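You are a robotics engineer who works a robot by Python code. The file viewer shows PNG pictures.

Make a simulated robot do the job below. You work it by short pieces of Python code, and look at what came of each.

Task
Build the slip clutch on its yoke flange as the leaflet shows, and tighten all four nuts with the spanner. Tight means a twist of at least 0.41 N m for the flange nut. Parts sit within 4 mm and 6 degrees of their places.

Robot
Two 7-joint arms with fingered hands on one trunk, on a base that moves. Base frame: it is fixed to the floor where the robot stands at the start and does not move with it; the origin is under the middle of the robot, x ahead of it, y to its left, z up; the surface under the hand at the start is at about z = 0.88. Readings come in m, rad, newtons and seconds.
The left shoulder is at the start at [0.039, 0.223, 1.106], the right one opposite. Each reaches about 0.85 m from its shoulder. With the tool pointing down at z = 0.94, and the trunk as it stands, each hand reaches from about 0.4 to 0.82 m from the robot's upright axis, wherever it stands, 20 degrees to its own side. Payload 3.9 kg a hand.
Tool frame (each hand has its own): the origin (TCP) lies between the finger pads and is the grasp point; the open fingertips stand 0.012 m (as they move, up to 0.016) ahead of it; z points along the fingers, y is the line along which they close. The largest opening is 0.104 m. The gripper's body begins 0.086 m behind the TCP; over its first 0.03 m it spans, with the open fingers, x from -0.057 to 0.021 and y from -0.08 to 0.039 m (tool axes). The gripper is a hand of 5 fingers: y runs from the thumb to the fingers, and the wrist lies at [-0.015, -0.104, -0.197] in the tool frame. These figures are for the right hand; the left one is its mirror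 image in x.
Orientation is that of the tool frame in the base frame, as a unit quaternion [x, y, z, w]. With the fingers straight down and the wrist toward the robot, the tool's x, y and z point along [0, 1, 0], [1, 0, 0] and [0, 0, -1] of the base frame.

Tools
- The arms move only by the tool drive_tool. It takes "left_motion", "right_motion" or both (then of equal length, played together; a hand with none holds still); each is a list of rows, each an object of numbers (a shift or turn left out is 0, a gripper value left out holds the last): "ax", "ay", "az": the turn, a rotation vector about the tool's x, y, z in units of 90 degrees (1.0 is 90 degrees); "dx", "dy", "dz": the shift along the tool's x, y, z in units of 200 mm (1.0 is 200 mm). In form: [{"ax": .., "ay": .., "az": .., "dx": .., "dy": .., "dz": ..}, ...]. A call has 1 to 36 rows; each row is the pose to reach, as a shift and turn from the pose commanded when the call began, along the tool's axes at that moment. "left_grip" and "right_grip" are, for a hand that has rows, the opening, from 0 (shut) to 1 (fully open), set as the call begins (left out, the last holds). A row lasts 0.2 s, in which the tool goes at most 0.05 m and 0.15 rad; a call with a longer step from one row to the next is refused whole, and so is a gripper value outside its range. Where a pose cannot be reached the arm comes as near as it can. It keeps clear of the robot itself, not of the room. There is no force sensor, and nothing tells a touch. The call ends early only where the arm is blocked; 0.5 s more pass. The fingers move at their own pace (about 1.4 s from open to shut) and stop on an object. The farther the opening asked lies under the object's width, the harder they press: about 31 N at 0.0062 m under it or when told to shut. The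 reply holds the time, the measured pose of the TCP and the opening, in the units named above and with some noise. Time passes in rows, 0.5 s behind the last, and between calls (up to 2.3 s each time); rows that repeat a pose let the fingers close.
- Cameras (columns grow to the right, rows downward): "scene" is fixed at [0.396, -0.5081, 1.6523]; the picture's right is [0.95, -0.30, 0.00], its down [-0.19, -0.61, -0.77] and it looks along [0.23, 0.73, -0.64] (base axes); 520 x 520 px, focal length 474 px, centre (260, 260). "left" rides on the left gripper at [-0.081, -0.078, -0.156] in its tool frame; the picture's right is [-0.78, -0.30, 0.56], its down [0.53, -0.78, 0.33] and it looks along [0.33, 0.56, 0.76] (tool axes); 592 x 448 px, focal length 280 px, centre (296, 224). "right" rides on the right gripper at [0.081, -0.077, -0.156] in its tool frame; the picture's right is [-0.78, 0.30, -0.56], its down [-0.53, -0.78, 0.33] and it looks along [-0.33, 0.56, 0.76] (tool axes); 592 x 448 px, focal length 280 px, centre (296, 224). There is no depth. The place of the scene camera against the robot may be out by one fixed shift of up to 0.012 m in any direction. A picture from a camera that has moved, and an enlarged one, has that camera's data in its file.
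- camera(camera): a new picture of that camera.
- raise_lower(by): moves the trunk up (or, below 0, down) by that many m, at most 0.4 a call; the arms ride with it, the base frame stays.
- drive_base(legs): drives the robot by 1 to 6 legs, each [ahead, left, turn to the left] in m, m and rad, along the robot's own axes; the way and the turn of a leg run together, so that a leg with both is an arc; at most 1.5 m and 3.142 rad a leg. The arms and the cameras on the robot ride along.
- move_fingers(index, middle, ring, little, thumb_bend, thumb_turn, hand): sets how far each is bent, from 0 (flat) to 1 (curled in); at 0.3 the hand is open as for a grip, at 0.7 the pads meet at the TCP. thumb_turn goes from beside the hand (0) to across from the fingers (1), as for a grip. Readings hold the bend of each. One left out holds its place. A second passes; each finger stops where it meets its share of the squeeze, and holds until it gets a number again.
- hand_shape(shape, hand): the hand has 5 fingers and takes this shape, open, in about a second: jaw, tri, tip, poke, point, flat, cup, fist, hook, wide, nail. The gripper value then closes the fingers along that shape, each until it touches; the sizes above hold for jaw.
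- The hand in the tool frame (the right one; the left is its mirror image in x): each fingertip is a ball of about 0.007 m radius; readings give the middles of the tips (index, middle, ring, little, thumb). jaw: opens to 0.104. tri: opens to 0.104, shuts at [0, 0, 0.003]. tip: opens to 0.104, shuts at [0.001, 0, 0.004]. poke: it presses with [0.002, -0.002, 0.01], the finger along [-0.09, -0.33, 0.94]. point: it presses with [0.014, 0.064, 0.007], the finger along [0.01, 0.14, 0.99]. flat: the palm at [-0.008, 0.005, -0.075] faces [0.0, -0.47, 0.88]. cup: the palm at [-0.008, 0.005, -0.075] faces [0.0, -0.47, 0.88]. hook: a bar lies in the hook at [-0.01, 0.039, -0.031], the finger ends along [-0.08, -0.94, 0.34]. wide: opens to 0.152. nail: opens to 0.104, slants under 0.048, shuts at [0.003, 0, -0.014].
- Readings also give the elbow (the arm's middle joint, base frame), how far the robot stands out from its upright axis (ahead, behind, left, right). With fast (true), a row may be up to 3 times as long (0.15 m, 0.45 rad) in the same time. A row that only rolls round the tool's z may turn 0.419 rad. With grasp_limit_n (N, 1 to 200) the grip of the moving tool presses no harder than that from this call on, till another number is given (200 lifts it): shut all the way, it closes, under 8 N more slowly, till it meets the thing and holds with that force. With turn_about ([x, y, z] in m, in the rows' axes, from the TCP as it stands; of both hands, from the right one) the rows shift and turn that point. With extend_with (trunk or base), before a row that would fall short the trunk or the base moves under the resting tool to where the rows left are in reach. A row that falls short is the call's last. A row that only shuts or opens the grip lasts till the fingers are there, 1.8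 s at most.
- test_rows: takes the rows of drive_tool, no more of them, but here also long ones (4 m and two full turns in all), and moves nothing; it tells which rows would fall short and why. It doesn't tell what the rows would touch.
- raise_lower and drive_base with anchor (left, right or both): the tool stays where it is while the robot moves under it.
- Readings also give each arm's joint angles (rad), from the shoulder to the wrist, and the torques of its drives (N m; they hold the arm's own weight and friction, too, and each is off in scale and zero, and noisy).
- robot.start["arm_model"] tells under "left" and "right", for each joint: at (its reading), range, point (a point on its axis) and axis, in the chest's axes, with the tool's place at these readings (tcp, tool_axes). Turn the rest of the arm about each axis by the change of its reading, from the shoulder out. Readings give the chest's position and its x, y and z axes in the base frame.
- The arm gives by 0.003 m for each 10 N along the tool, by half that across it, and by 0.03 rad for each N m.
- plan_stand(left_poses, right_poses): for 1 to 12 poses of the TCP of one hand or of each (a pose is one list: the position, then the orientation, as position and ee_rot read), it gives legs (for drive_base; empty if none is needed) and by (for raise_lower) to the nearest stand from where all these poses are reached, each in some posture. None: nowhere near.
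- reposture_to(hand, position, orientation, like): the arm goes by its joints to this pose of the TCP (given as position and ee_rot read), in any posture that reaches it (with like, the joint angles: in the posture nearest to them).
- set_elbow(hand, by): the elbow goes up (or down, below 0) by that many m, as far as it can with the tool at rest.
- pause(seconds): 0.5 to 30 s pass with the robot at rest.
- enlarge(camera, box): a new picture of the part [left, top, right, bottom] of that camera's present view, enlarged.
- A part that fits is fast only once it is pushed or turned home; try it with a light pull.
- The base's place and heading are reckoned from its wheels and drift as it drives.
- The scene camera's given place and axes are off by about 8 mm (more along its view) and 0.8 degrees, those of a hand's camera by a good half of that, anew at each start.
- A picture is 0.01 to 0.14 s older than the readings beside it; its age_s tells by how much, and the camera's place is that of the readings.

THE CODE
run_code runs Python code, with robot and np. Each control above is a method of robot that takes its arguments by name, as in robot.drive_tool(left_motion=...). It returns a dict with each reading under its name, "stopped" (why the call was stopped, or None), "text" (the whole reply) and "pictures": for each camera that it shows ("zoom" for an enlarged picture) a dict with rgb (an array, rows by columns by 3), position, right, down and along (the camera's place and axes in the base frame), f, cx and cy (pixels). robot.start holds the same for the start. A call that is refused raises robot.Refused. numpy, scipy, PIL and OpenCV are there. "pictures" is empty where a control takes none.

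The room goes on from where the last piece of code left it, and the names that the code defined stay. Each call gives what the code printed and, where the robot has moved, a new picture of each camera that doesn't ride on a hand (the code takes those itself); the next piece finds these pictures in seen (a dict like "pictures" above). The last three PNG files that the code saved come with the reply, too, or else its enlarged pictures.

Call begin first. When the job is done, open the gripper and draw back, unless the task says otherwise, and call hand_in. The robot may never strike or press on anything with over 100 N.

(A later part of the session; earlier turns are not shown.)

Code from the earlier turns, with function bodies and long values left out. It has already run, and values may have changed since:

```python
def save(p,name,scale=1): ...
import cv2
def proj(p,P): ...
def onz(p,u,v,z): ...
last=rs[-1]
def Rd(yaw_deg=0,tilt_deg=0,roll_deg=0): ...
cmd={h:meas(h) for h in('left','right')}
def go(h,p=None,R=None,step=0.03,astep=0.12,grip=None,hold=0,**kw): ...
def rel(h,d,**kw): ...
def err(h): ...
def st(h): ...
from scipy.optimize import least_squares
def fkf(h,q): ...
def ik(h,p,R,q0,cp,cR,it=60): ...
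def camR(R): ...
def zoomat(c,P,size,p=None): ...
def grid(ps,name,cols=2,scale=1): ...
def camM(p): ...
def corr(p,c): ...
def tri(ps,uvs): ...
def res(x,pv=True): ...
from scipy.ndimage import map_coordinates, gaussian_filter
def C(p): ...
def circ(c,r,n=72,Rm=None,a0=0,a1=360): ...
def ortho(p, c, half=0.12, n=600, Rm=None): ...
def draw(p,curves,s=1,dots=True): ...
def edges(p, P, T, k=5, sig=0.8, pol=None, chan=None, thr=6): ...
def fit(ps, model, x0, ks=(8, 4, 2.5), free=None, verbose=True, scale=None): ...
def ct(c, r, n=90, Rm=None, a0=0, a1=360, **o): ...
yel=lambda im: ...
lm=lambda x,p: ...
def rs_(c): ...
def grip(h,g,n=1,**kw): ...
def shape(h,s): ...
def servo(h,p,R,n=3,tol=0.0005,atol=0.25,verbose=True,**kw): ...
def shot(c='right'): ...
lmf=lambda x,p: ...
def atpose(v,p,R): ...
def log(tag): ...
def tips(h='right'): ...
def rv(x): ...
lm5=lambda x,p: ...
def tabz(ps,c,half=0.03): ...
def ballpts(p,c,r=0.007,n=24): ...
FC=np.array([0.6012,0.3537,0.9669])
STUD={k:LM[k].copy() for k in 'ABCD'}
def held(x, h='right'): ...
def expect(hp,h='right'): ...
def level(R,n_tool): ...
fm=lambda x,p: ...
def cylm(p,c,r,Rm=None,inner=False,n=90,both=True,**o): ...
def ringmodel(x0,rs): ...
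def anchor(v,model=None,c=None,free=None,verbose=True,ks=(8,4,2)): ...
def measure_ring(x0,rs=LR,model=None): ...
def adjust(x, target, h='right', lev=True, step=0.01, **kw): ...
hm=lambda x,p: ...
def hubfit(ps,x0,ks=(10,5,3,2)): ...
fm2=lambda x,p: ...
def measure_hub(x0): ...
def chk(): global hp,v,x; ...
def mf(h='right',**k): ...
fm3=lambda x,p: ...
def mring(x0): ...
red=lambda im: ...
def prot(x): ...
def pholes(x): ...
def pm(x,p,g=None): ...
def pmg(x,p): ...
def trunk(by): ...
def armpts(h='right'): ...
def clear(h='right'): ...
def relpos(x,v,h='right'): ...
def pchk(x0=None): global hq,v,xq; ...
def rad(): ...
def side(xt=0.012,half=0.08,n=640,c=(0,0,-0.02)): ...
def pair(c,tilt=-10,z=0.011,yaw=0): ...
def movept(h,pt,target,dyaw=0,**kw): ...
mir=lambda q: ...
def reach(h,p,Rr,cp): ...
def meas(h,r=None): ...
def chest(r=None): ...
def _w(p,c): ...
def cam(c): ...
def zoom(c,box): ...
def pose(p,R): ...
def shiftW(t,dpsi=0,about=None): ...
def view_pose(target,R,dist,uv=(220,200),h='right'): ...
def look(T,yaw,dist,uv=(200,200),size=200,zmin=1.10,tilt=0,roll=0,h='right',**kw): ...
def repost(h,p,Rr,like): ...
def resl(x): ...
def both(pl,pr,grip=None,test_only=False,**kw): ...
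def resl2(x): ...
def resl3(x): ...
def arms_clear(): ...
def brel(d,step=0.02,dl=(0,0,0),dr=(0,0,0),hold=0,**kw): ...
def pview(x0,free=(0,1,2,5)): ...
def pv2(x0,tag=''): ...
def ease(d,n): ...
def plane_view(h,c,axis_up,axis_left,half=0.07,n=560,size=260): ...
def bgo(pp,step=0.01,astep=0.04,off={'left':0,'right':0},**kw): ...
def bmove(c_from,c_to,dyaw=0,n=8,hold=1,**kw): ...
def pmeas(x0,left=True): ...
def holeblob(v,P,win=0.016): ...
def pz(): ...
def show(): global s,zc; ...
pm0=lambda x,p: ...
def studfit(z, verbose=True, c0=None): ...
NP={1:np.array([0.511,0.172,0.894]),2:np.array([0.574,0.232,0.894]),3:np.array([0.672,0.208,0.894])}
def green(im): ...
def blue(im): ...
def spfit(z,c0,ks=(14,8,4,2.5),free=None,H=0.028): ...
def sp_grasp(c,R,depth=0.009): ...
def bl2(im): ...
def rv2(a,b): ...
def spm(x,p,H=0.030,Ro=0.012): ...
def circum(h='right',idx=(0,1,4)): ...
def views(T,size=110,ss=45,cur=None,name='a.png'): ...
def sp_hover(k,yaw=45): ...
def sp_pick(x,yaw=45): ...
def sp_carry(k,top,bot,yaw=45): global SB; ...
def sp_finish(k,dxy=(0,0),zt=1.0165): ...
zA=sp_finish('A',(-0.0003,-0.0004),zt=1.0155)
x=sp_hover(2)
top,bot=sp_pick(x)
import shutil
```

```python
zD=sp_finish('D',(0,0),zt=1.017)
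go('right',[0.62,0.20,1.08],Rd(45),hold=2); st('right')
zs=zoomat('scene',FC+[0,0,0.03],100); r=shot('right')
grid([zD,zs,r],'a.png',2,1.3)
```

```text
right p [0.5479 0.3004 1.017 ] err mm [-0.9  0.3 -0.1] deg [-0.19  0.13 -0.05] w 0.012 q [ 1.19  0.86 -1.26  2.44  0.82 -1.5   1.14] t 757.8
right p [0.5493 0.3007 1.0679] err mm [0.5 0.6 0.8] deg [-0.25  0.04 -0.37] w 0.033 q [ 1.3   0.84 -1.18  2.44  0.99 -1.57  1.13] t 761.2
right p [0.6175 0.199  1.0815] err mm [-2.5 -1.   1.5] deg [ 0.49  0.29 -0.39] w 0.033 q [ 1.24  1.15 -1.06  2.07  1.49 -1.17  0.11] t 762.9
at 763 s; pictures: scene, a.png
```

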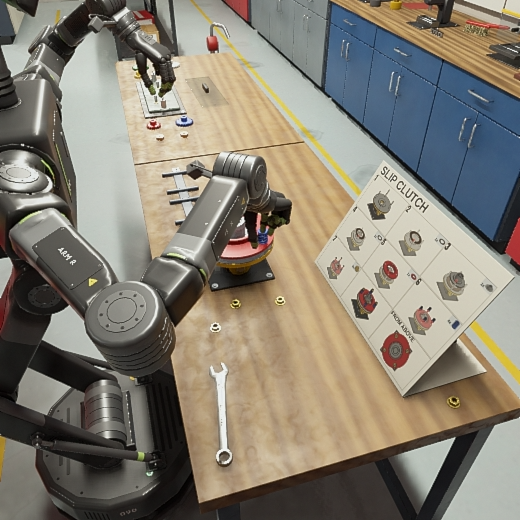

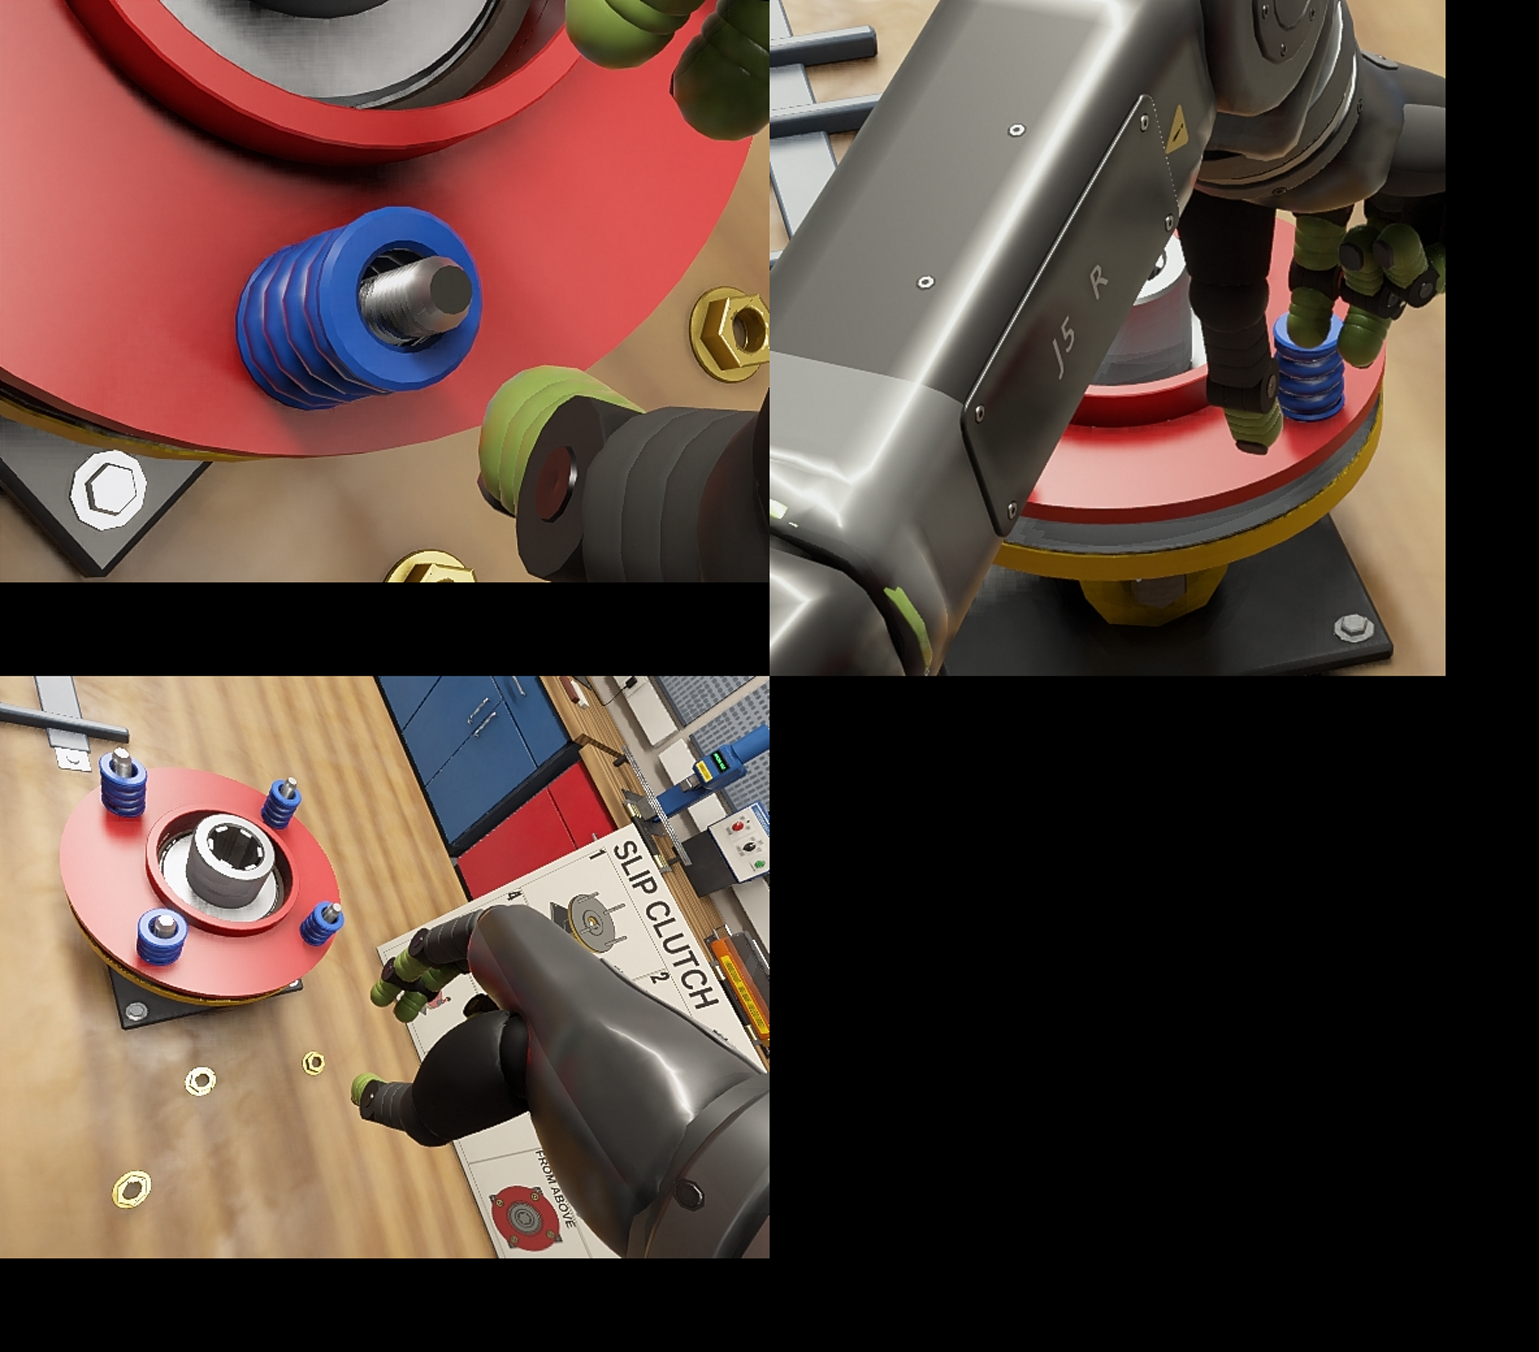

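```python
print(NP)
n3=np.array([0.665,0.1973,0.894])
go('right',[0.665,0.16,1.0],Rd(45),grip=0.42); go('right',[0.665,0.1973,0.93],Rd(45),hold=3); st('right')
za=zoomat('right',n3-[0,0,0.004],100)
go('right',[0.665,0.15,0.93],Rd(45)); go('right',[0.69,0.13,0.93],Rd(100),hold=3); st('right')
zb=zoomat('right',n3-[0,0,0.004],100)
zs=zoomat('scene',[0.5636,0.2177,0.89],30); zs['cam']='scene'
grid([za,zb,zs],'a.png',2,1.3)
```

```text
{1: array([0.5028, 0.1616, 0.8881]), 2: array([0.5636, 0.2177, 0.8903]), 3: array([0.665 , 0.1973, 0.8894])}
right p [0.6656 0.195  0.9299] err mm [ 0.6 -2.3 -0.1] deg [-0.02  0.26 -0.18] w 0.04 q [ 1.01  1.02 -1.2   1.82  1.3  -0.88 -0.05] t 766.2
right p [0.6883 0.13   0.9313] err mm [-1.7 -0.   1.3] deg [-0.03  0.34 -0.24] w 0.0401 q [ 1.12  0.81 -1.13  1.14  1.9  -1.48 -1.51] t 769.4
at 769 s; pictures: scene, a.png
```

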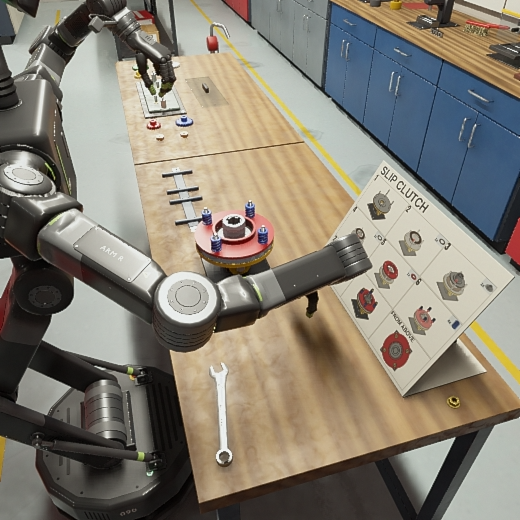

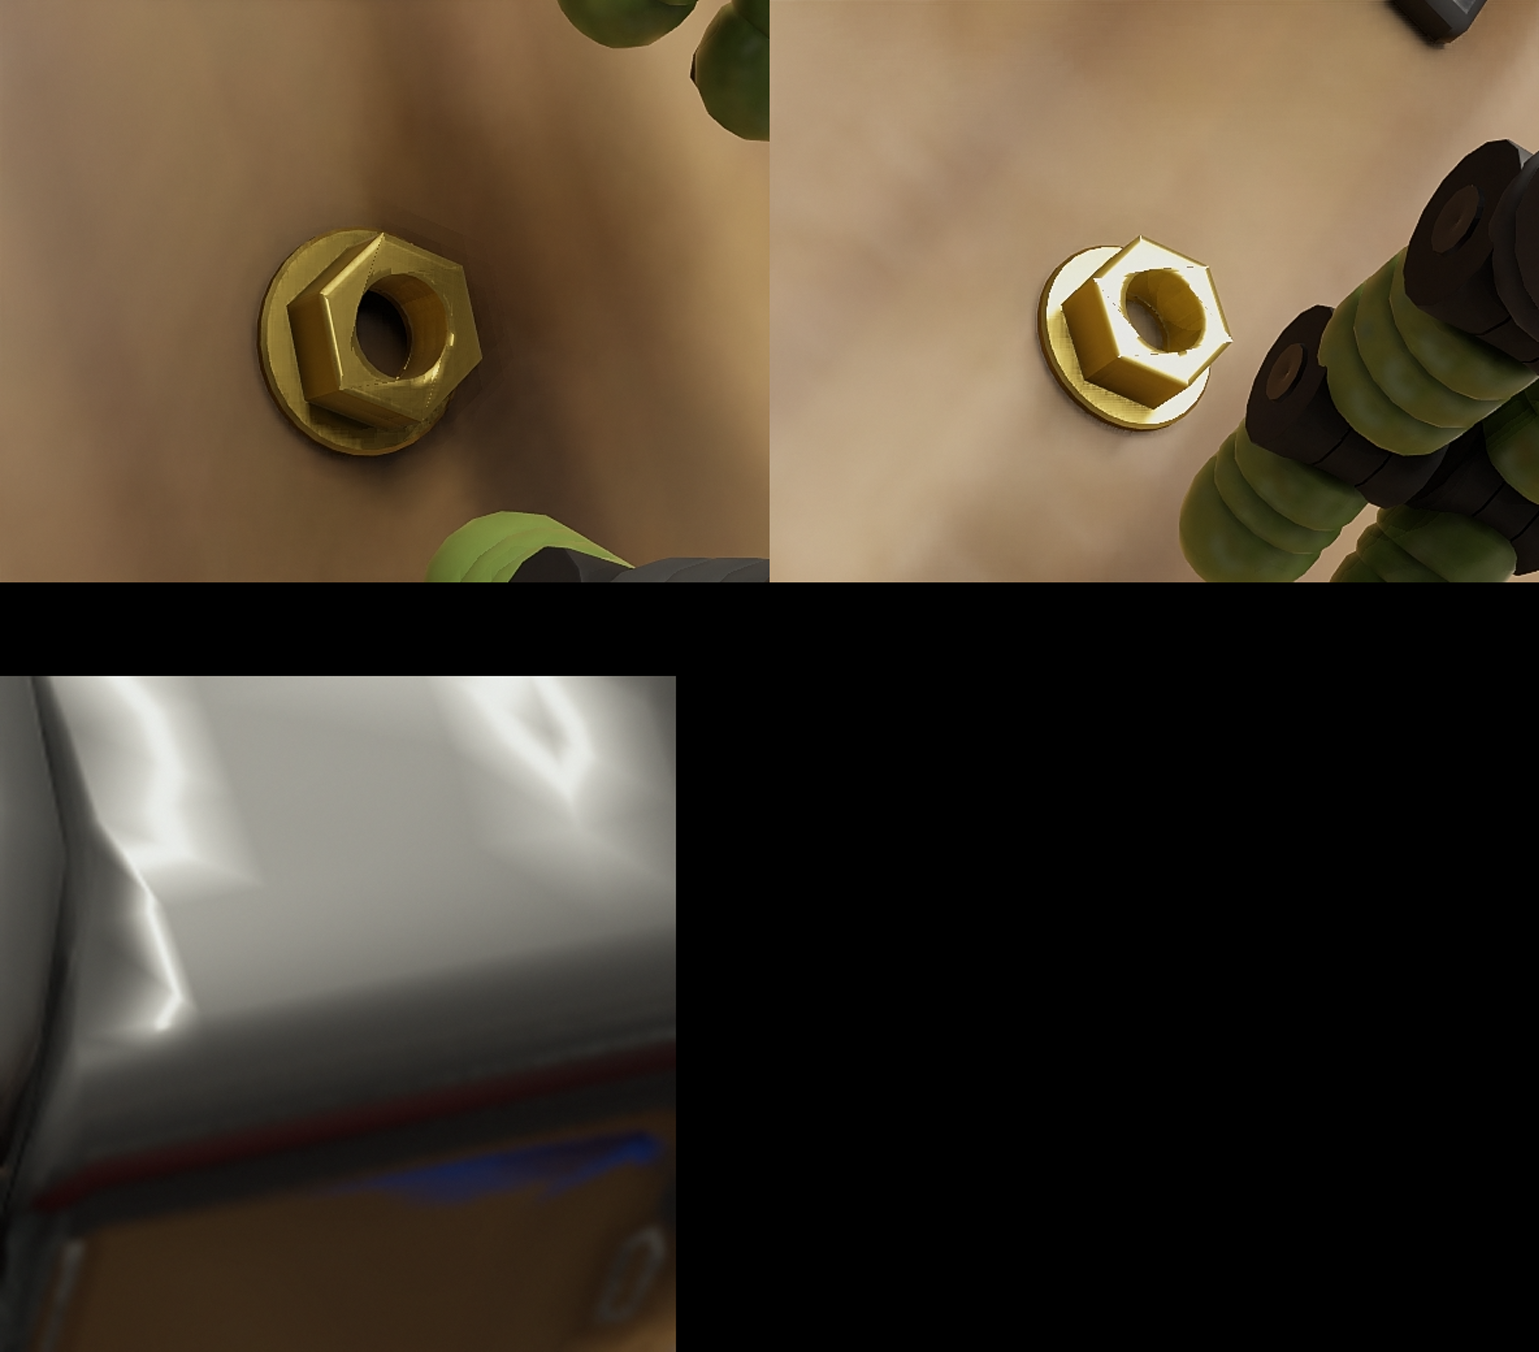

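```python
ta=np.array([(383,233),(463,265),(483,357),(421,421),(341,389),(325,293)])/1.3
la={5:np.array((288,306))/1.3,4:np.array((303,400))/1.3}
tb=(np.array([(1141,237),(1208,266),(1232,340),(1188,385),(1121,357),(1095,278)])-[770,0])/1.3
lb={5:(np.array((1062,305))-[770,0])/1.3,4:(np.array((1087,380))-[770,0])/1.3,3:(np.array((1153,408))-[770,0])/1.3}
def hexpts(c,ang,af=0.017,Rm=None):
    a=np.radians(ang-60*np.arange(6)); L=np.stack([np.cos(a),np.sin(a),0*a],1)*af/np.sqrt(3)
    if Rm is not None: L=L@Rm.T
    return np.array(c)+L
for z,t,l in [(za,ta,la),(zb,tb,lb)]:
    P=np.array([onz(C(z),u,v,0.894) for u,v in t]); c=P.mean(0); d=P-c
    a0=np.degrees(np.arctan2(d[0,1],d[0,0]))
    def rs(x):
        H=hexpts(x[:3],x[3]); r=[(proj(C(z),H)-t).ravel()]
        for k,uv in l.items(): r.append(proj(C(z),H[k]-[0,0,x[4]])[0]-uv)
        return np.concatenate(r)
    s=least_squares(rs,np.r_[c,a0,0.008],x_scale=[.001,.001,.001,1,.001]); print(s.x,np.abs(s.fun).max(),'AF at z=.894',np.linalg.norm(d,axis=1).mean()*np.sqrt(3))
    z['nut']=s.x
ims=[]
for z in (za,zb):
    x=z['nut']; c=x[:3]
    ims.append(draw(z,[hexpts(c,x[3]),circ(c,0.005,30),circ(c-[0,0,x[4]],0.0115,50),circ(c-[0,0,x[4]+0.0015],0.0115,50)]))
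grid(ims,'a.png',2,1.3)
```

```text
[ 0.6675  0.1964  0.8869 81.2621  0.0086] 2.1108549648303097 AF at z=.894 0.016398095967926223
[  0.6663   0.2026   0.8852 141.7431   0.0083] 1.3121674882203536 AF at z=.894 0.016274875170000654
at 769 s; pictures: a.png
```

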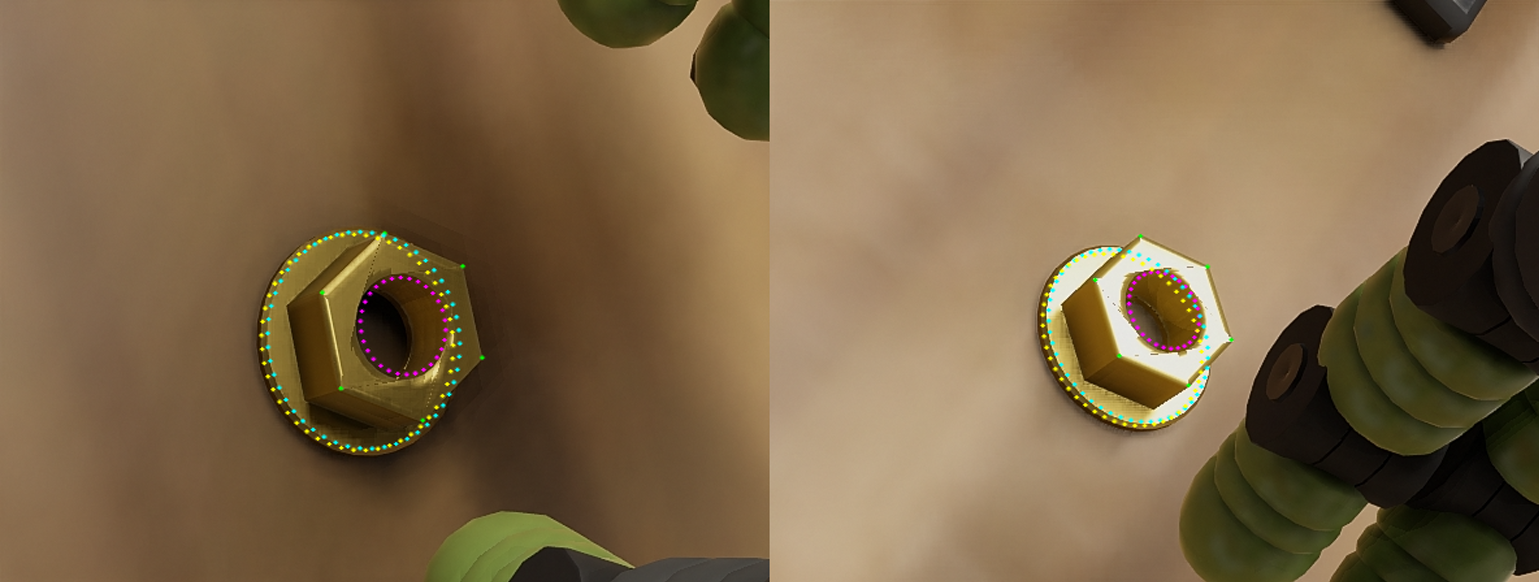

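```python
ca=proj(C(za),za['nut'][:3])[0]; cb=proj(C(zb),zb['nut'][:3])[0]
print(tri([C(za),C(zb)],[ca,cb]), onz(C(za),*ca,0.894), onz(C(zb),*cb,0.894))
R=Rd(51.5,-3)
nc=np.array([0.6645,0.1968,0.894])
def nut_pose(c,R,dz=0.0,y0=-0.0015):
    # nut top centre c ; finger centres 1.3 mm under the top
    return np.array(c)-[0,0,0.0013]-R@np.array([0,y0,0.0035])+[0,0,dz]
go('right',[0.67,0.15,0.935],Rd(70)); go('right',nut_pose(nc,R,0.015),R,hold=3); st('right')
e=err('right')[0]/1000; cmd['right']=(cmd['right'][0]+e*0.6,cmd['right'][1])
go('right',nut_pose(nc,R,0.003),R,step=0.004,grip=0.33,hold=3); st('right'); print(last['right_fingertips'])
z=zoomat('right',nc,100); grid([z],'a.png',1,1.5)
```

```text
[0.6645 0.1966 0.8926] [0.6635 0.1966 0.894 ] [0.6643 0.1957 0.894 ]
right p [0.6635 0.198  0.9085] err mm [-1.8  0.2 -2.8] deg [-0.01  0.21 -0.29] w 0.0401 q [ 0.97  1.03 -1.24  1.76  1.42 -0.76 -0.28] t 772.2
right p [0.6661 0.197  0.8995] err mm [ 0.8 -0.8  0.2] deg [-0.01  0.21 -0.18] w 0.0354 q [ 0.96  1.02 -1.24  1.74  1.42 -0.75 -0.3 ] t 773.5
[[0.0073, 0.0243, 0.0041], [-0.0092, 0.0246, 0.0034], [-0.0249, -0.0067, -0.0543], [-0.0371, -0.0089, -0.0615], [0.0, -0.0228, 0.002]]
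at 774 s; pictures: scene, a.png
```

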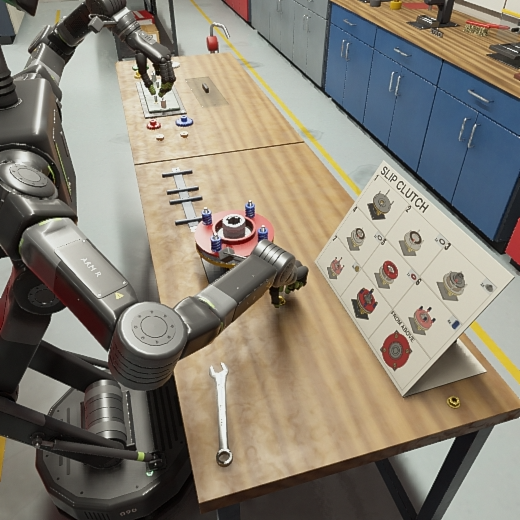

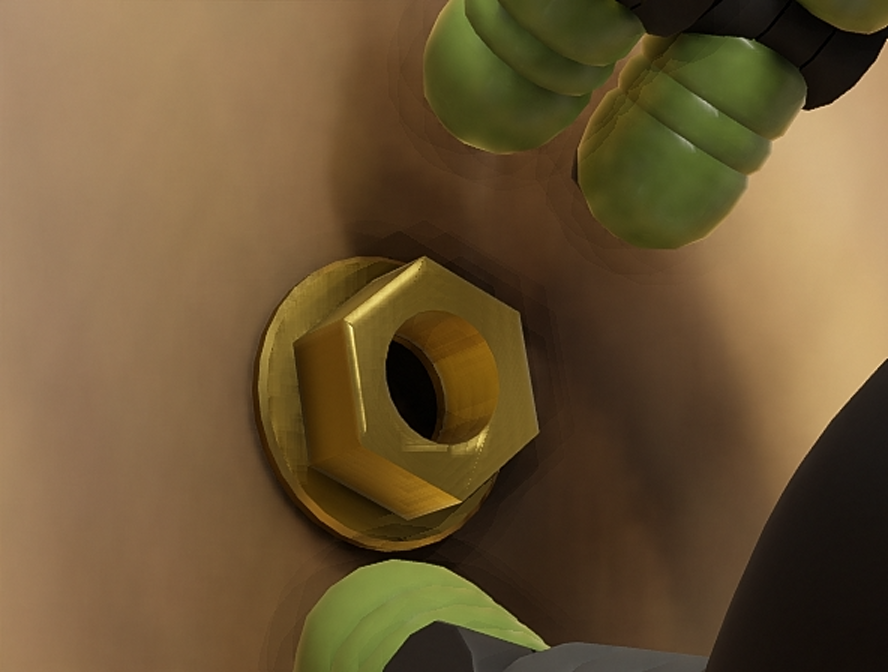

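```python
from scipy.optimize import minimize
AF=0.0165; HH=0.0082; RF=0.0114; RB=0.0052
def nutmodel(c,ang,camp,Rm=None,full=True):
    Rm=np.eye(3) if Rm is None else Rm
    d=Rm.T@(camp-c); az=np.degrees(np.arctan2(d[1],d[0]))
    H=hexpts([0,0,0],ang,AF); P=[];T=[]
    s=np.linspace(0.12,0.88,8)[:,None]
    for k in range(6):
        a,b=H[k],H[(k+1)%6]; t=(b-a)/np.linalg.norm(b-a); P.append(a+s*(b-a)); T.append(np.tile(t,(8,1)))
        m=(a+b)/2
        if full and (m[:2]@(d[:2]-m[:2]))/np.linalg.norm(m)/np.linalg.norm(d[:2])>0.3:
            P.append(a+s*(b-a)-[0,0,HH]); T.append(np.tile(t,(8,1)))
    P.append(circ([0,0,0],RB,20)); T.append(circ([0,0,0],1,20,None,90,450))
    if full:
        P.append(circ([0,0,-HH-0.0015],RF,24,None,az-85,az+85)); T.append(circ([0,0,0],1,24,None,az+5,az+175))
    P=np.vstack(P)@Rm.T+c; T=np.vstack(T)@Rm.T
    return P,T
def gradim(p,sig):
    im=np.log(np.array(p['rgb']).astype(float)+25)
    gx=gaussian_filter(im,(sig,sig,0),order=(0,1,0))*sig; gy=gaussian_filter(im,(sig,sig,0),order=(1,0,0))*sig
    return gx,gy
def escore(p,G,P,T,sat=0.03):
    uv=proj(p,P); t=proj(p,P+1e-4*T)-uv; t/=np.linalg.norm(t,axis=1)[:,None]
    q=[uv[:,1]-0.5,uv[:,0]-0.5]; a=0;b=0
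    for ch in range(3):
        gx=map_coordinates(G[0][...,ch],q,order=1,mode='constant'); gy=map_coordinates(G[1][...,ch],q,order=1,mode='constant')
        a=a+(-gx*t[:,1]+gy*t[:,0])**2; b=b+(gx*t[:,0]+gy*t[:,1])**2
    v=np.maximum(np.sqrt(a/3)-1.5*np.sqrt(b/3),0)
    return np.mean(v/(v+sat))
def nutfit(z,c0,ang0=None,Rm=None,rng=0.003,freez=False,tilt=False,arng=30,verbose=True):
    p=C(z); cp=p['position']; c0=np.array(c0,float); Rm=np.eye(3) if Rm is None else Rm
    pxmm=p['f']/np.linalg.norm(cp-c0)/1000
    G=gradim(z,max(1.0,0.35*pxmm)); cand=[]
    angs=np.arange(0,60,7.5) if ang0 is None else ang0+np.arange(-arng,arng+.1,7.5)
    for a in angs:
        P,T=nutmodel(c0,a,cp,Rm)
        for dx in np.arange(-rng,rng+1e-9,0.0006):
            for dy in np.arange(-rng,rng+1e-9,0.0006):
                cand.append((escore(p,G,P+[dx,dy,0],T),dx*1000,dy*1000,a))
    cand.sort(reverse=True); x=np.r_[cand[0][1:3],cand[0][3]/10,0,0,0]
    fr=[0,1,2]+([3] if freez else [])+([4,5] if tilt else [])
    ray_=(c0-cp)/abs((c0-cp)[2])
    def unpack(x): return c0+np.r_[x[:2],0]/1000+ray_*x[3]*0.005, x[2]*10, rv2(x[4]*0.1,x[5]*0.1)@Rm
    for sg in (0.3,0.12):
        G=gradim(z,max(0.8,sg*pxmm))
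        def f(y):
            xx=x.copy(); xx[fr]=y; c,a,Rr=unpack(xx); return -escore(p,G,*nutmodel(c,a,cp,Rr))
        y0=x[fr]; s=minimize(f,y0,method='Nelder-Mead',options=dict(initial_simplex=np.vstack([y0,y0+np.eye(len(fr))*sg]),xatol=0.01,fatol=1e-4)); x[fr]=s.x
    c,a,Rr=unpack(x)
    if verbose: print('nut',c.round(4),'ang',round(a,1),'score',round(-s.fun,2),'axis',Rr[:,2].round(3))
    z['ov']=nutmodel(c,a,cp,Rr)[0]
    return c,a,Rr
def ov(z): return draw(z,[z['ov']])
c,a,_=nutfit(z,nc); p,Rr=meas('right'); print('in tool',(Rr.T@(c-p)*1000).round(1))
i1=ov(z); nutfit(z,nc,freez=True,tilt=True); nutfit(za,nc); nutfit(zb,nc)
grid([i1,ov(z),ov(za),ov(zb)],'a.png',2,1.2)
```

```text
nut [0.6632 0.197  0.894 ] ang 21.0 score 0.77 axis [0. 0. 1.]
in tool [ 2.2 -2.1  5.4]
nut [0.664  0.1971 0.8929] ang 21.9 score 0.75 axis [-0.041 -0.026  0.999]
nut [0.6634 0.1966 0.894 ] ang 21.4 score 0.77 axis [0. 0. 1.]
nut [0.664  0.1956 0.894 ] ang 20.7 score 0.74 axis [0. 0. 1.]
at 774 s; pictures: a.png
```

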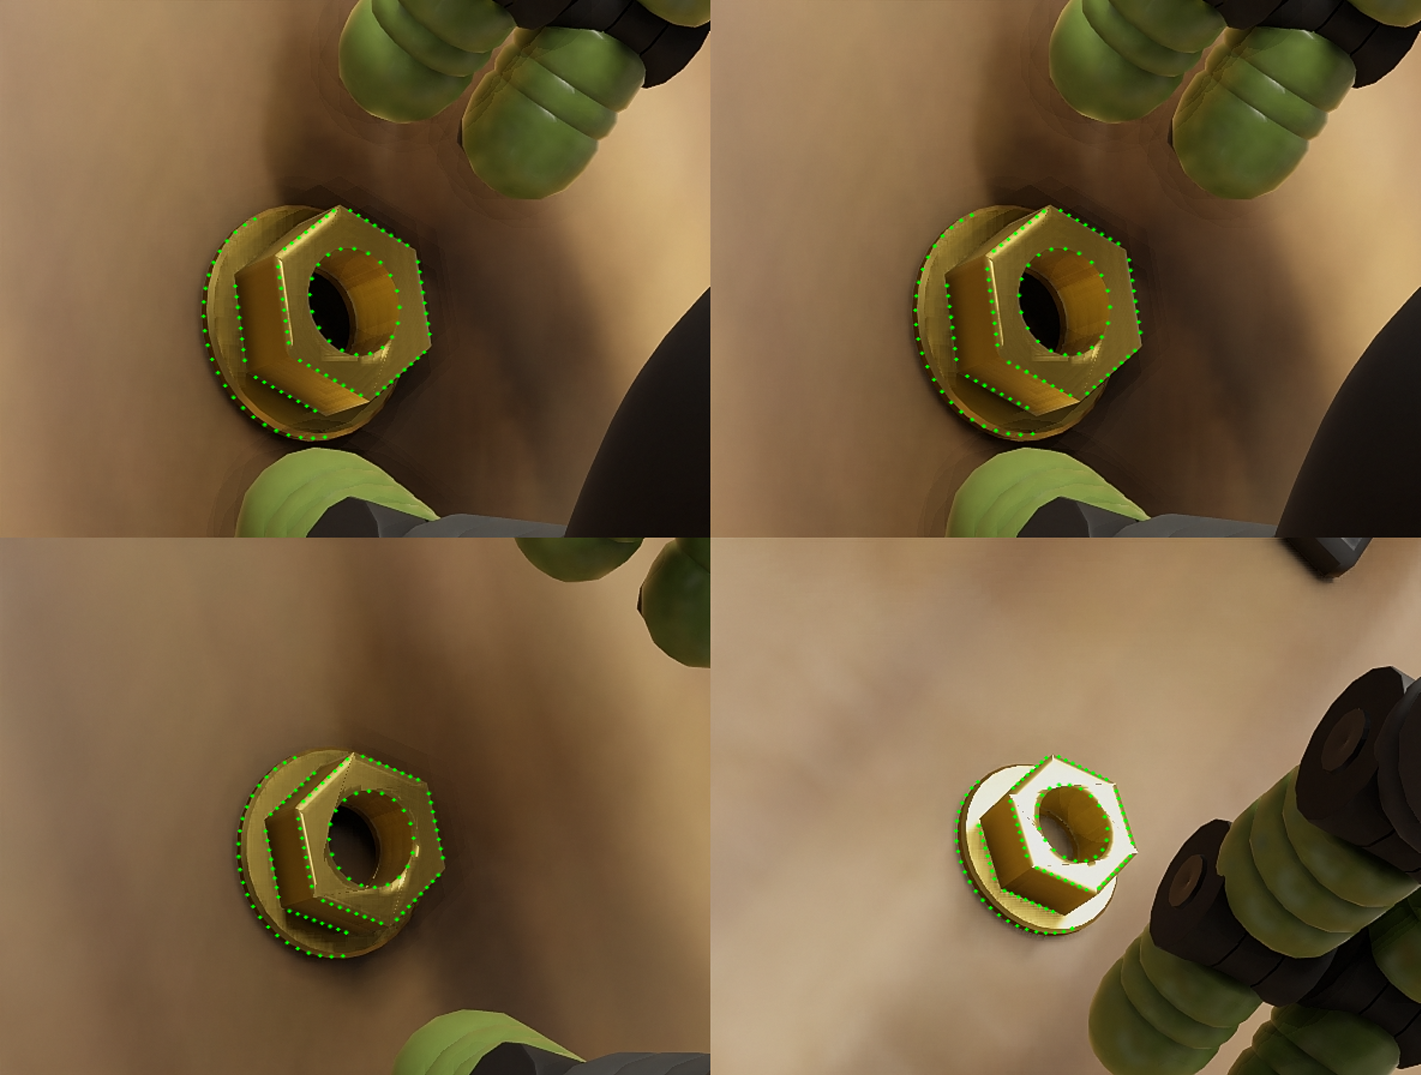

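```python
rel('right',R@np.array([0.002,0,0]),hold=1)
for i in range(4):
    rel('right',[0,0,-0.001],hold=1); print(meas('right')[0],err('right')[0].round(1),np.array(last['right_fingertips'])[[0,1,4],2], np.array(last['right_joint torques']).round(2))
z0=zoomat('right',nc,100)
grip('right',0.0,1,grasp_limit_n=6); grip('right',0.0,4); st('right'); print(last['right_fingertips'])
z1=zoomat('right',nc,100); grid([z0,z1],'a.png',2,1.3)
```

```text
[0.6642 0.1967 0.8983] [ 0.4 -2.4  0. ] [0.0041 0.0034 0.0018] [11.37  5.2   7.38  0.7   0.42  0.73  0.18]
[0.6646 0.1983 0.8991] [ 0.8 -0.8  1.8] [0.0041 0.0034 0.0018] [11.46  5.29  7.14  1.1   0.42  0.74  0.14]
[0.6652 0.1981 0.8965] [ 1.4 -1.   0.2] [0.0041 0.0034 0.0018] [11.53  5.35  7.25  1.09  0.44  0.72  0.16]
[0.6642 0.1974 0.8952] [ 0.4 -1.7 -0.1] [0.0041 0.0034 0.0018] [11.38  6.2   7.45  1.02  0.55  0.74  0.12]
right p [0.6644 0.1969 0.897 ] err mm [ 0.6 -2.2  1.7] deg [-0.01  0.21 -0.18] w 0.0095 q [ 0.95  1.02 -1.24  1.74  1.42 -0.74 -0.3 ] t 778.9
[[0.0096, 0.0107, 0.0045], [-0.0078, 0.0112, 0.0032], [-0.0245, -0.0064, -0.062], [-0.0367, -0.0066, -0.0682], [0.0008, -0.0123, 0.003]]
at 779 s; pictures: scene, a.png
```

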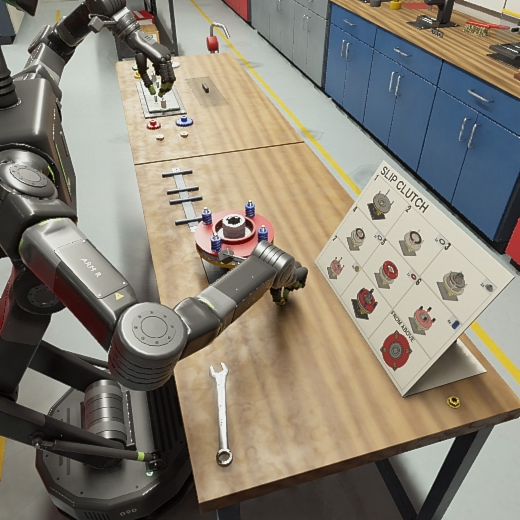

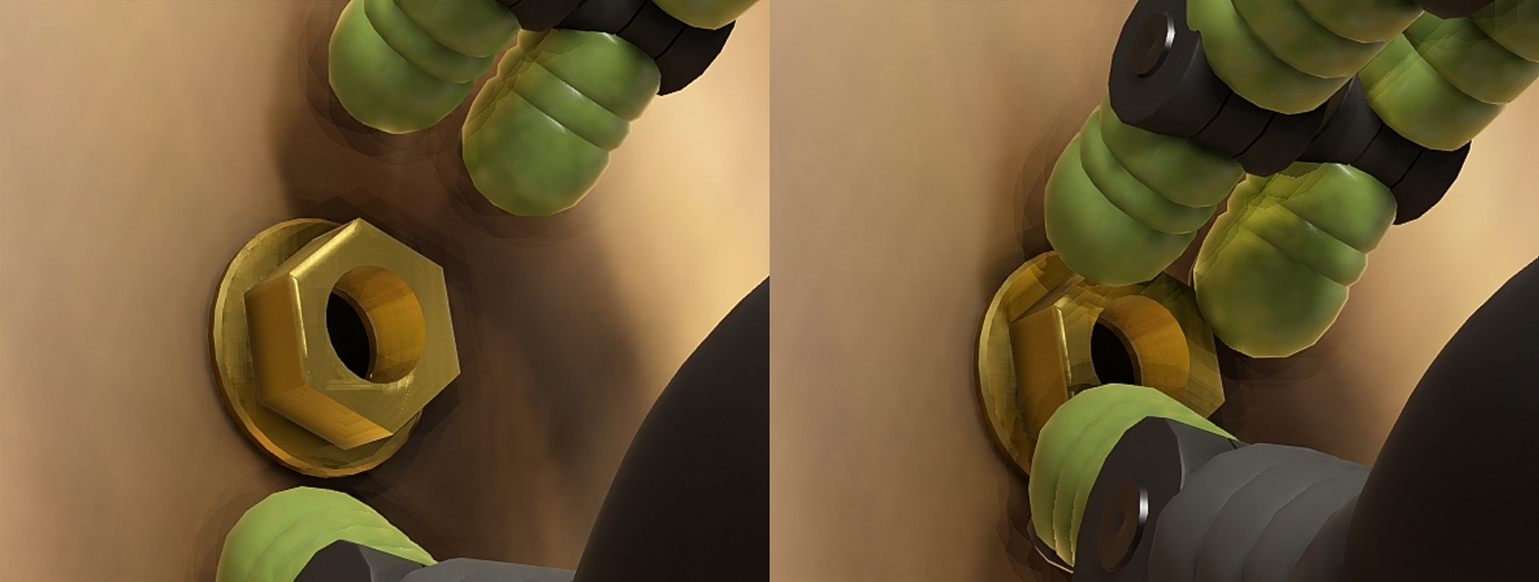

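```python
grip('right',0.27,3)
def tq(h='right',n=1): return np.array(last[h+'_joint torques'])
for i in range(5):
    rel('right',[0,0,-0.0008],hold=2); print(cmd['right'][0][2].round(4),meas('right')[0],np.array(last['right_fingertips'])[[0,1,4],2], tq().round(2))
z0=zoomat('right',nc,100); c,a,_=nutfit(z0,nc+[0,-0.002,0],21); p,Rr=meas('right'); print('in tool',(Rr.T@(c-p)*1000).round(1))
grid([draw(z0,[z0['ov']]+[t[None] for t in tips()[[0,1,4]]])],'a.png',1,1.5)
```

```text
0.8945 [0.6635 0.1977 0.8961] [0.0035 0.0035 0.004 ] [11.97  5.95  7.39  1.25  0.46  0.64  0.15]
0.8937 [0.6646 0.1976 0.8955] [0.0035 0.0035 0.004 ] [11.5   5.37  7.37  1.03  0.45  0.67  0.18]
0.8929 [0.664  0.1989 0.8951] [0.0035 0.0035 0.004 ] [11.58  6.19  7.46  1.26  0.47  0.65  0.16]
0.8921 [0.6657 0.1971 0.8932] [0.0035 0.0035 0.004 ] [11.78  5.32  7.45  1.31  0.45  0.66  0.18]
0.8913 [0.6641 0.1992 0.8927] [0.0035 0.0035 0.004 ] [10.97  5.98  6.64  0.93  0.45  0.42  0.14]
nut [0.6621 0.196  0.894 ] ang 21.8 score 0.72 axis [0. 0. 1.]
in tool [-0.5 -3.7 -1.5]
at 784 s; pictures: scene, a.png
```

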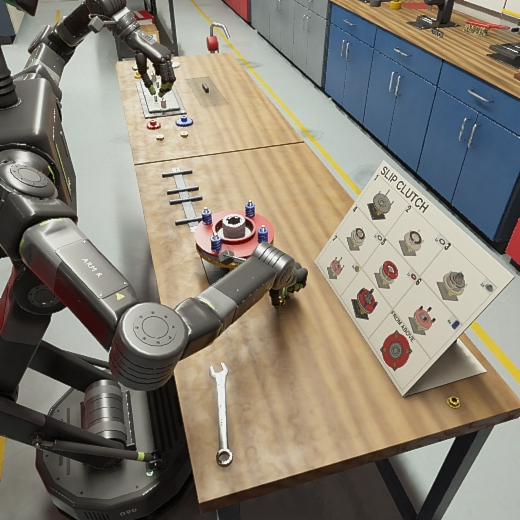

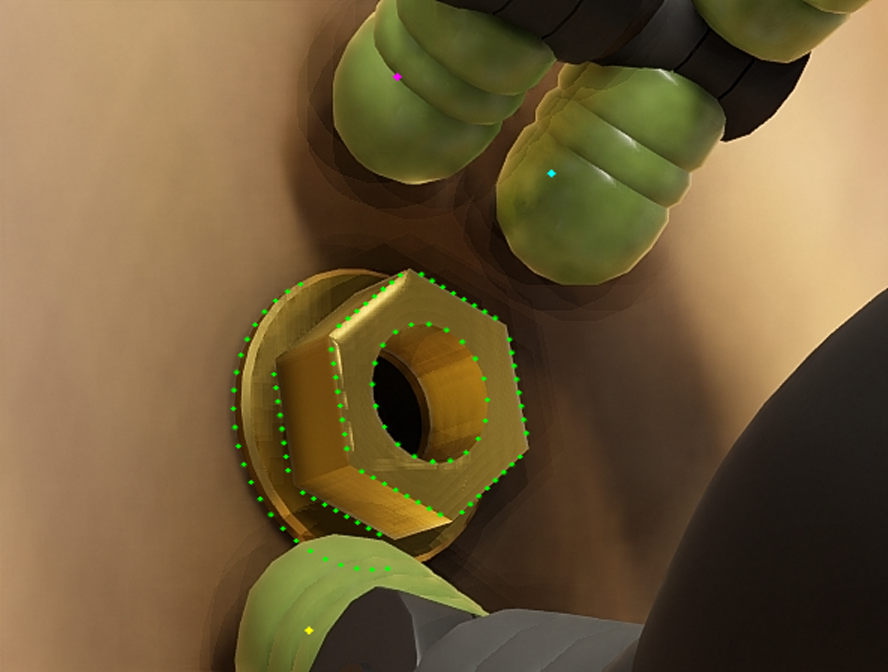

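```python
rel('right',[0,0,0.0003])
grip('right',0.0,1,grasp_limit_n=8); grip('right',0.0,4); st('right'); print(last['right_fingertips'],tq())
z0=zoomat('right',nc,100)
rel('right',[0,0,0.016],step=0.004,hold=2); st('right'); print(last['right_fingertips'],tq())
p,Rr=meas('right'); z1=zoomat('right',p,100)
grid([z0,z1],'a.png',2,1.3)
```

```text
right p [0.6636 0.1992 0.8925] err mm [-0.2  0.1  0.9] deg [-0.01  0.21 -0.18] w 0.0107 q [ 0.95  1.01 -1.24  1.73  1.41 -0.74 -0.3 ] t 786.8
[[0.0073, 0.0093, 0.0038], [-0.009, 0.0129, 0.0039], [-0.0245, -0.0061, -0.0635], [-0.0359, -0.008, -0.068], [0.0004, -0.0131, 0.0034]] [11.56  6.23  6.92  0.74  0.36  0.56  0.15]
right p [0.6652 0.1988 0.9085] err mm [ 1.4 -0.3  0.9] deg [-0.01  0.21 -0.29] w 0.0106 q [ 0.97  1.02 -1.23  1.76  1.42 -0.77 -0.28] t 788.1
[[0.0073, 0.0093, 0.0038], [-0.009, 0.0129, 0.0039], [-0.0245, -0.0049, -0.0649], [-0.036, -0.0062, -0.0699], [0.0004, -0.0131, 0.0034]] [12.24  5.69  7.52  1.02  0.56  0.64  0.14]
at 788 s; pictures: scene, a.png
```

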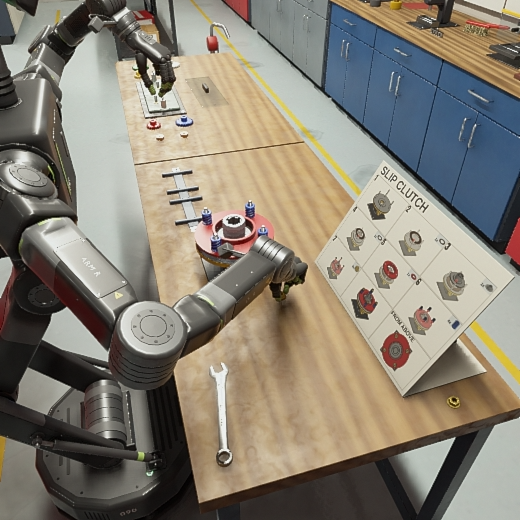

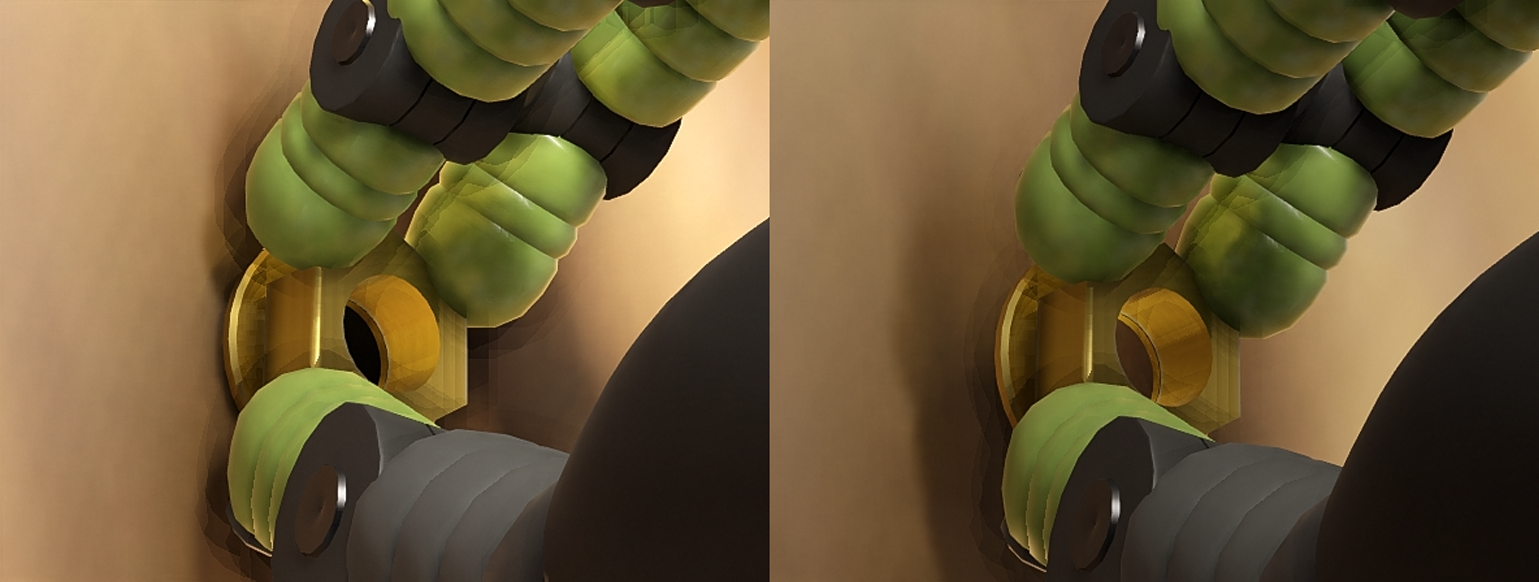

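```python
def nutfit6(z,c0,ang0,tilts=(-0.2,-0.1,0,0.1,0.2),mask=None,verbose=True):
    # multi-start over tilt
    p=C(z); cp=p['position']; c0=np.array(c0,float); pxmm=p['f']/np.linalg.norm(cp-c0)/1000
    Gs=[gradim(z,max(0.8,s*pxmm)) for s in (0.3,0.12)]
    rgb=np.array(z['rgb']).astype(float); fing=(rgb[...,1]>rgb[...,0]*0.98)
    fing=cv2.dilate(cv2.morphologyEx(fing.astype(np.uint8),cv2.MORPH_OPEN,np.ones((5,5),np.uint8)),np.ones((9,9),np.uint8))>0
    Gs=[(g[0]*~fing[...,None],g[1]*~fing[...,None]) for g in Gs]
    def unpack(x): return c0+np.r_[x[:2],0]/1000, x[2]*10, rv2(x[3]*0.1,x[4]*0.1)
    cand=[]
    for a in ang0+np.arange(-15,15.1,7.5):
        P,T=nutmodel(c0,a,cp,None,False)
        for dx in np.arange(-3,3.1,0.6):
            for dy in np.arange(-3,3.1,0.6): cand.append((escore(p,Gs[0],P+[dx/1000,dy/1000,0],T),dx,dy,a/10))
    cand.sort(reverse=True); res=[]
    for tx in tilts:
        for ty in tilts:
            x=np.r_[cand[0][1:],tx*10,ty*10]
            def f(x,G):
                c,a,Rr=unpack(x); return -escore(p,G,*nutmodel(c,a,cp,Rr))
            s=minimize(f,x,args=(Gs[0],),method='Nelder-Mead',options=dict(initial_simplex=np.vstack([x,x+np.eye(5)*0.3]),xatol=0.05,fatol=1e-3,maxfev=120)); res.append((s.fun,s.x))
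    res.sort(key=lambda r:r[0]); out=[]
    for _,x in res[:5]:
        s=minimize(f,x,args=(Gs[1],),method='Nelder-Mead',options=dict(initial_simplex=np.vstack([x,x+np.eye(5)*0.15]),xatol=0.01,fatol=1e-4)); out.append((s.fun,s.x))
    out.sort(key=lambda r:r[0]); c,a,Rr=unpack(out[0][1]); z['ov']=nutmodel(c,a,cp,Rr)[0]
    if verbose: print('nut',c.round(4),'ang',round(a,1),'score',[round(-o[0],2) for o in out],'axis',Rr[:,2].round(3),'tilt',np.degrees(np.arccos(Rr[2,2])).round(1))
    return c,a,Rr
import time; t0=time.time()
c,a,Rn=nutfit6(z1,p+Rr@[0,-0.001,0.001],25); print(time.time()-t0,'in tool',(Rr.T@(c-p)*1000).round(1), circum())
grid([ov(z1)],'a.png',1,2)
```

```text
nut [0.6652 0.1972 0.9075] ang 5.8 score [np.float64(0.32), np.float64(0.31), np.float64(0.31), np.float64(0.31), np.float64(0.31)] axis [0.044 0.142 0.989] tilt 8.5
2.254481315612793 in tool [-1.1 -1.3  1. ] (array([-0.0032,  0.0003,  0.0037]), np.float64(0.013869503422942553))
at 788 s; pictures: a.png
```

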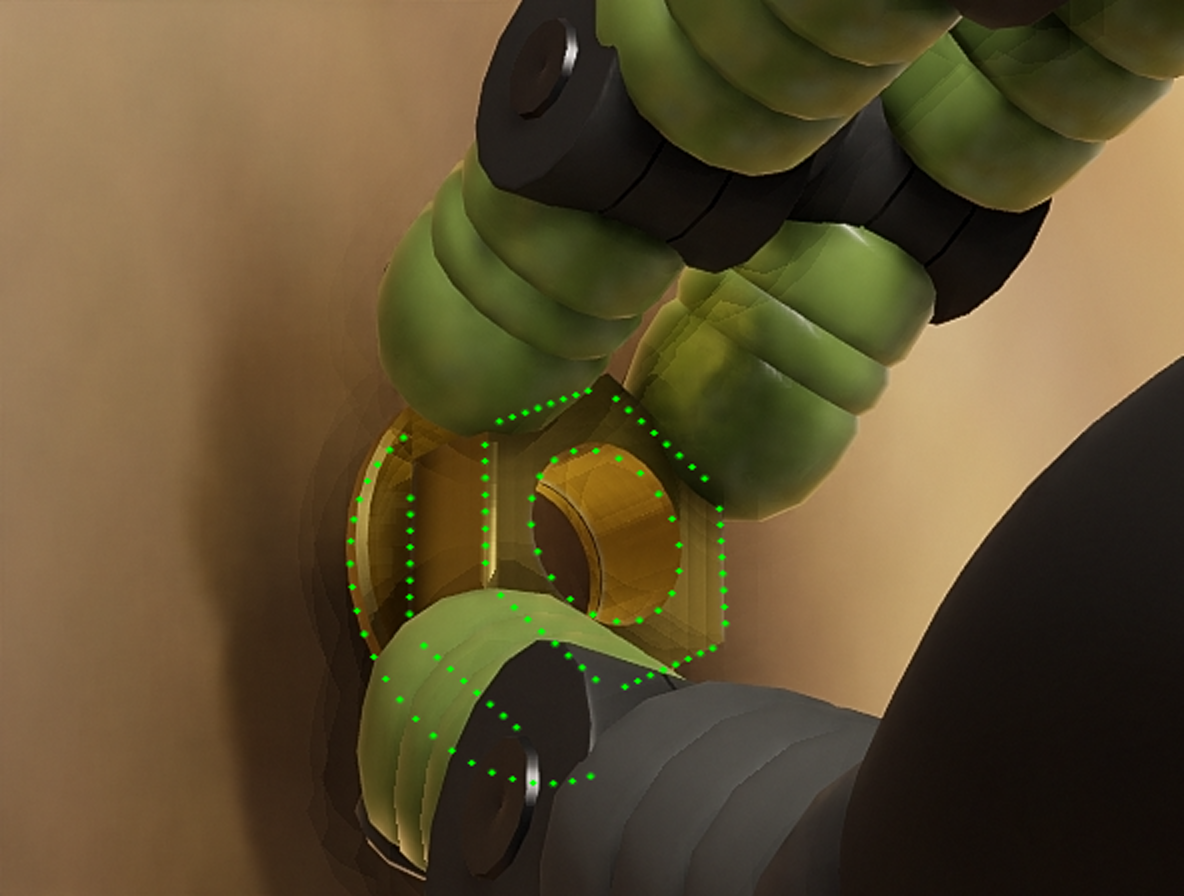

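```python
ztouch=0.8916   # commanded z at which the tips just touch the bench
go('right',np.r_[cmd['right'][0][:2],ztouch+0.0008],step=0.004,hold=2); print(tq())
grip('right',0.29,3); rel('right',[0,0,0.003],hold=2); st('right')
nc=np.array([0.664,0.197,0.891]); AF=0.0167
z0=zoomat('right',nc,100); c,a,_=nutfit(z0,nc,None); p,Rr=meas('right'); print('in tool',(Rr.T@(c-p)*1000).round(1))
nutfit(z0,c,a,freez=True,rng=0.0006,arng=0)
grid([ov(z0)],'a.png',1,1.5)
```

```text
[11.8   5.72  7.6   1.59  0.43  0.64  0.21]
right p [0.6642 0.1997 0.8975] err mm [0.4 0.6 2.1] deg [-0.01  0.21 -0.18] w 0.0304 q [ 0.95  1.02 -1.23  1.75  1.41 -0.75 -0.29] t 791.9
nut [0.6657 0.1947 0.891 ] ang 10.4 score 0.69 axis [0. 0. 1.]
in tool [-4.3 -3.3  6.3]
nut [0.665  0.1947 0.892 ] ang 9.9 score 0.7 axis [0. 0. 1.]
at 792 s; pictures: scene, a.png
```

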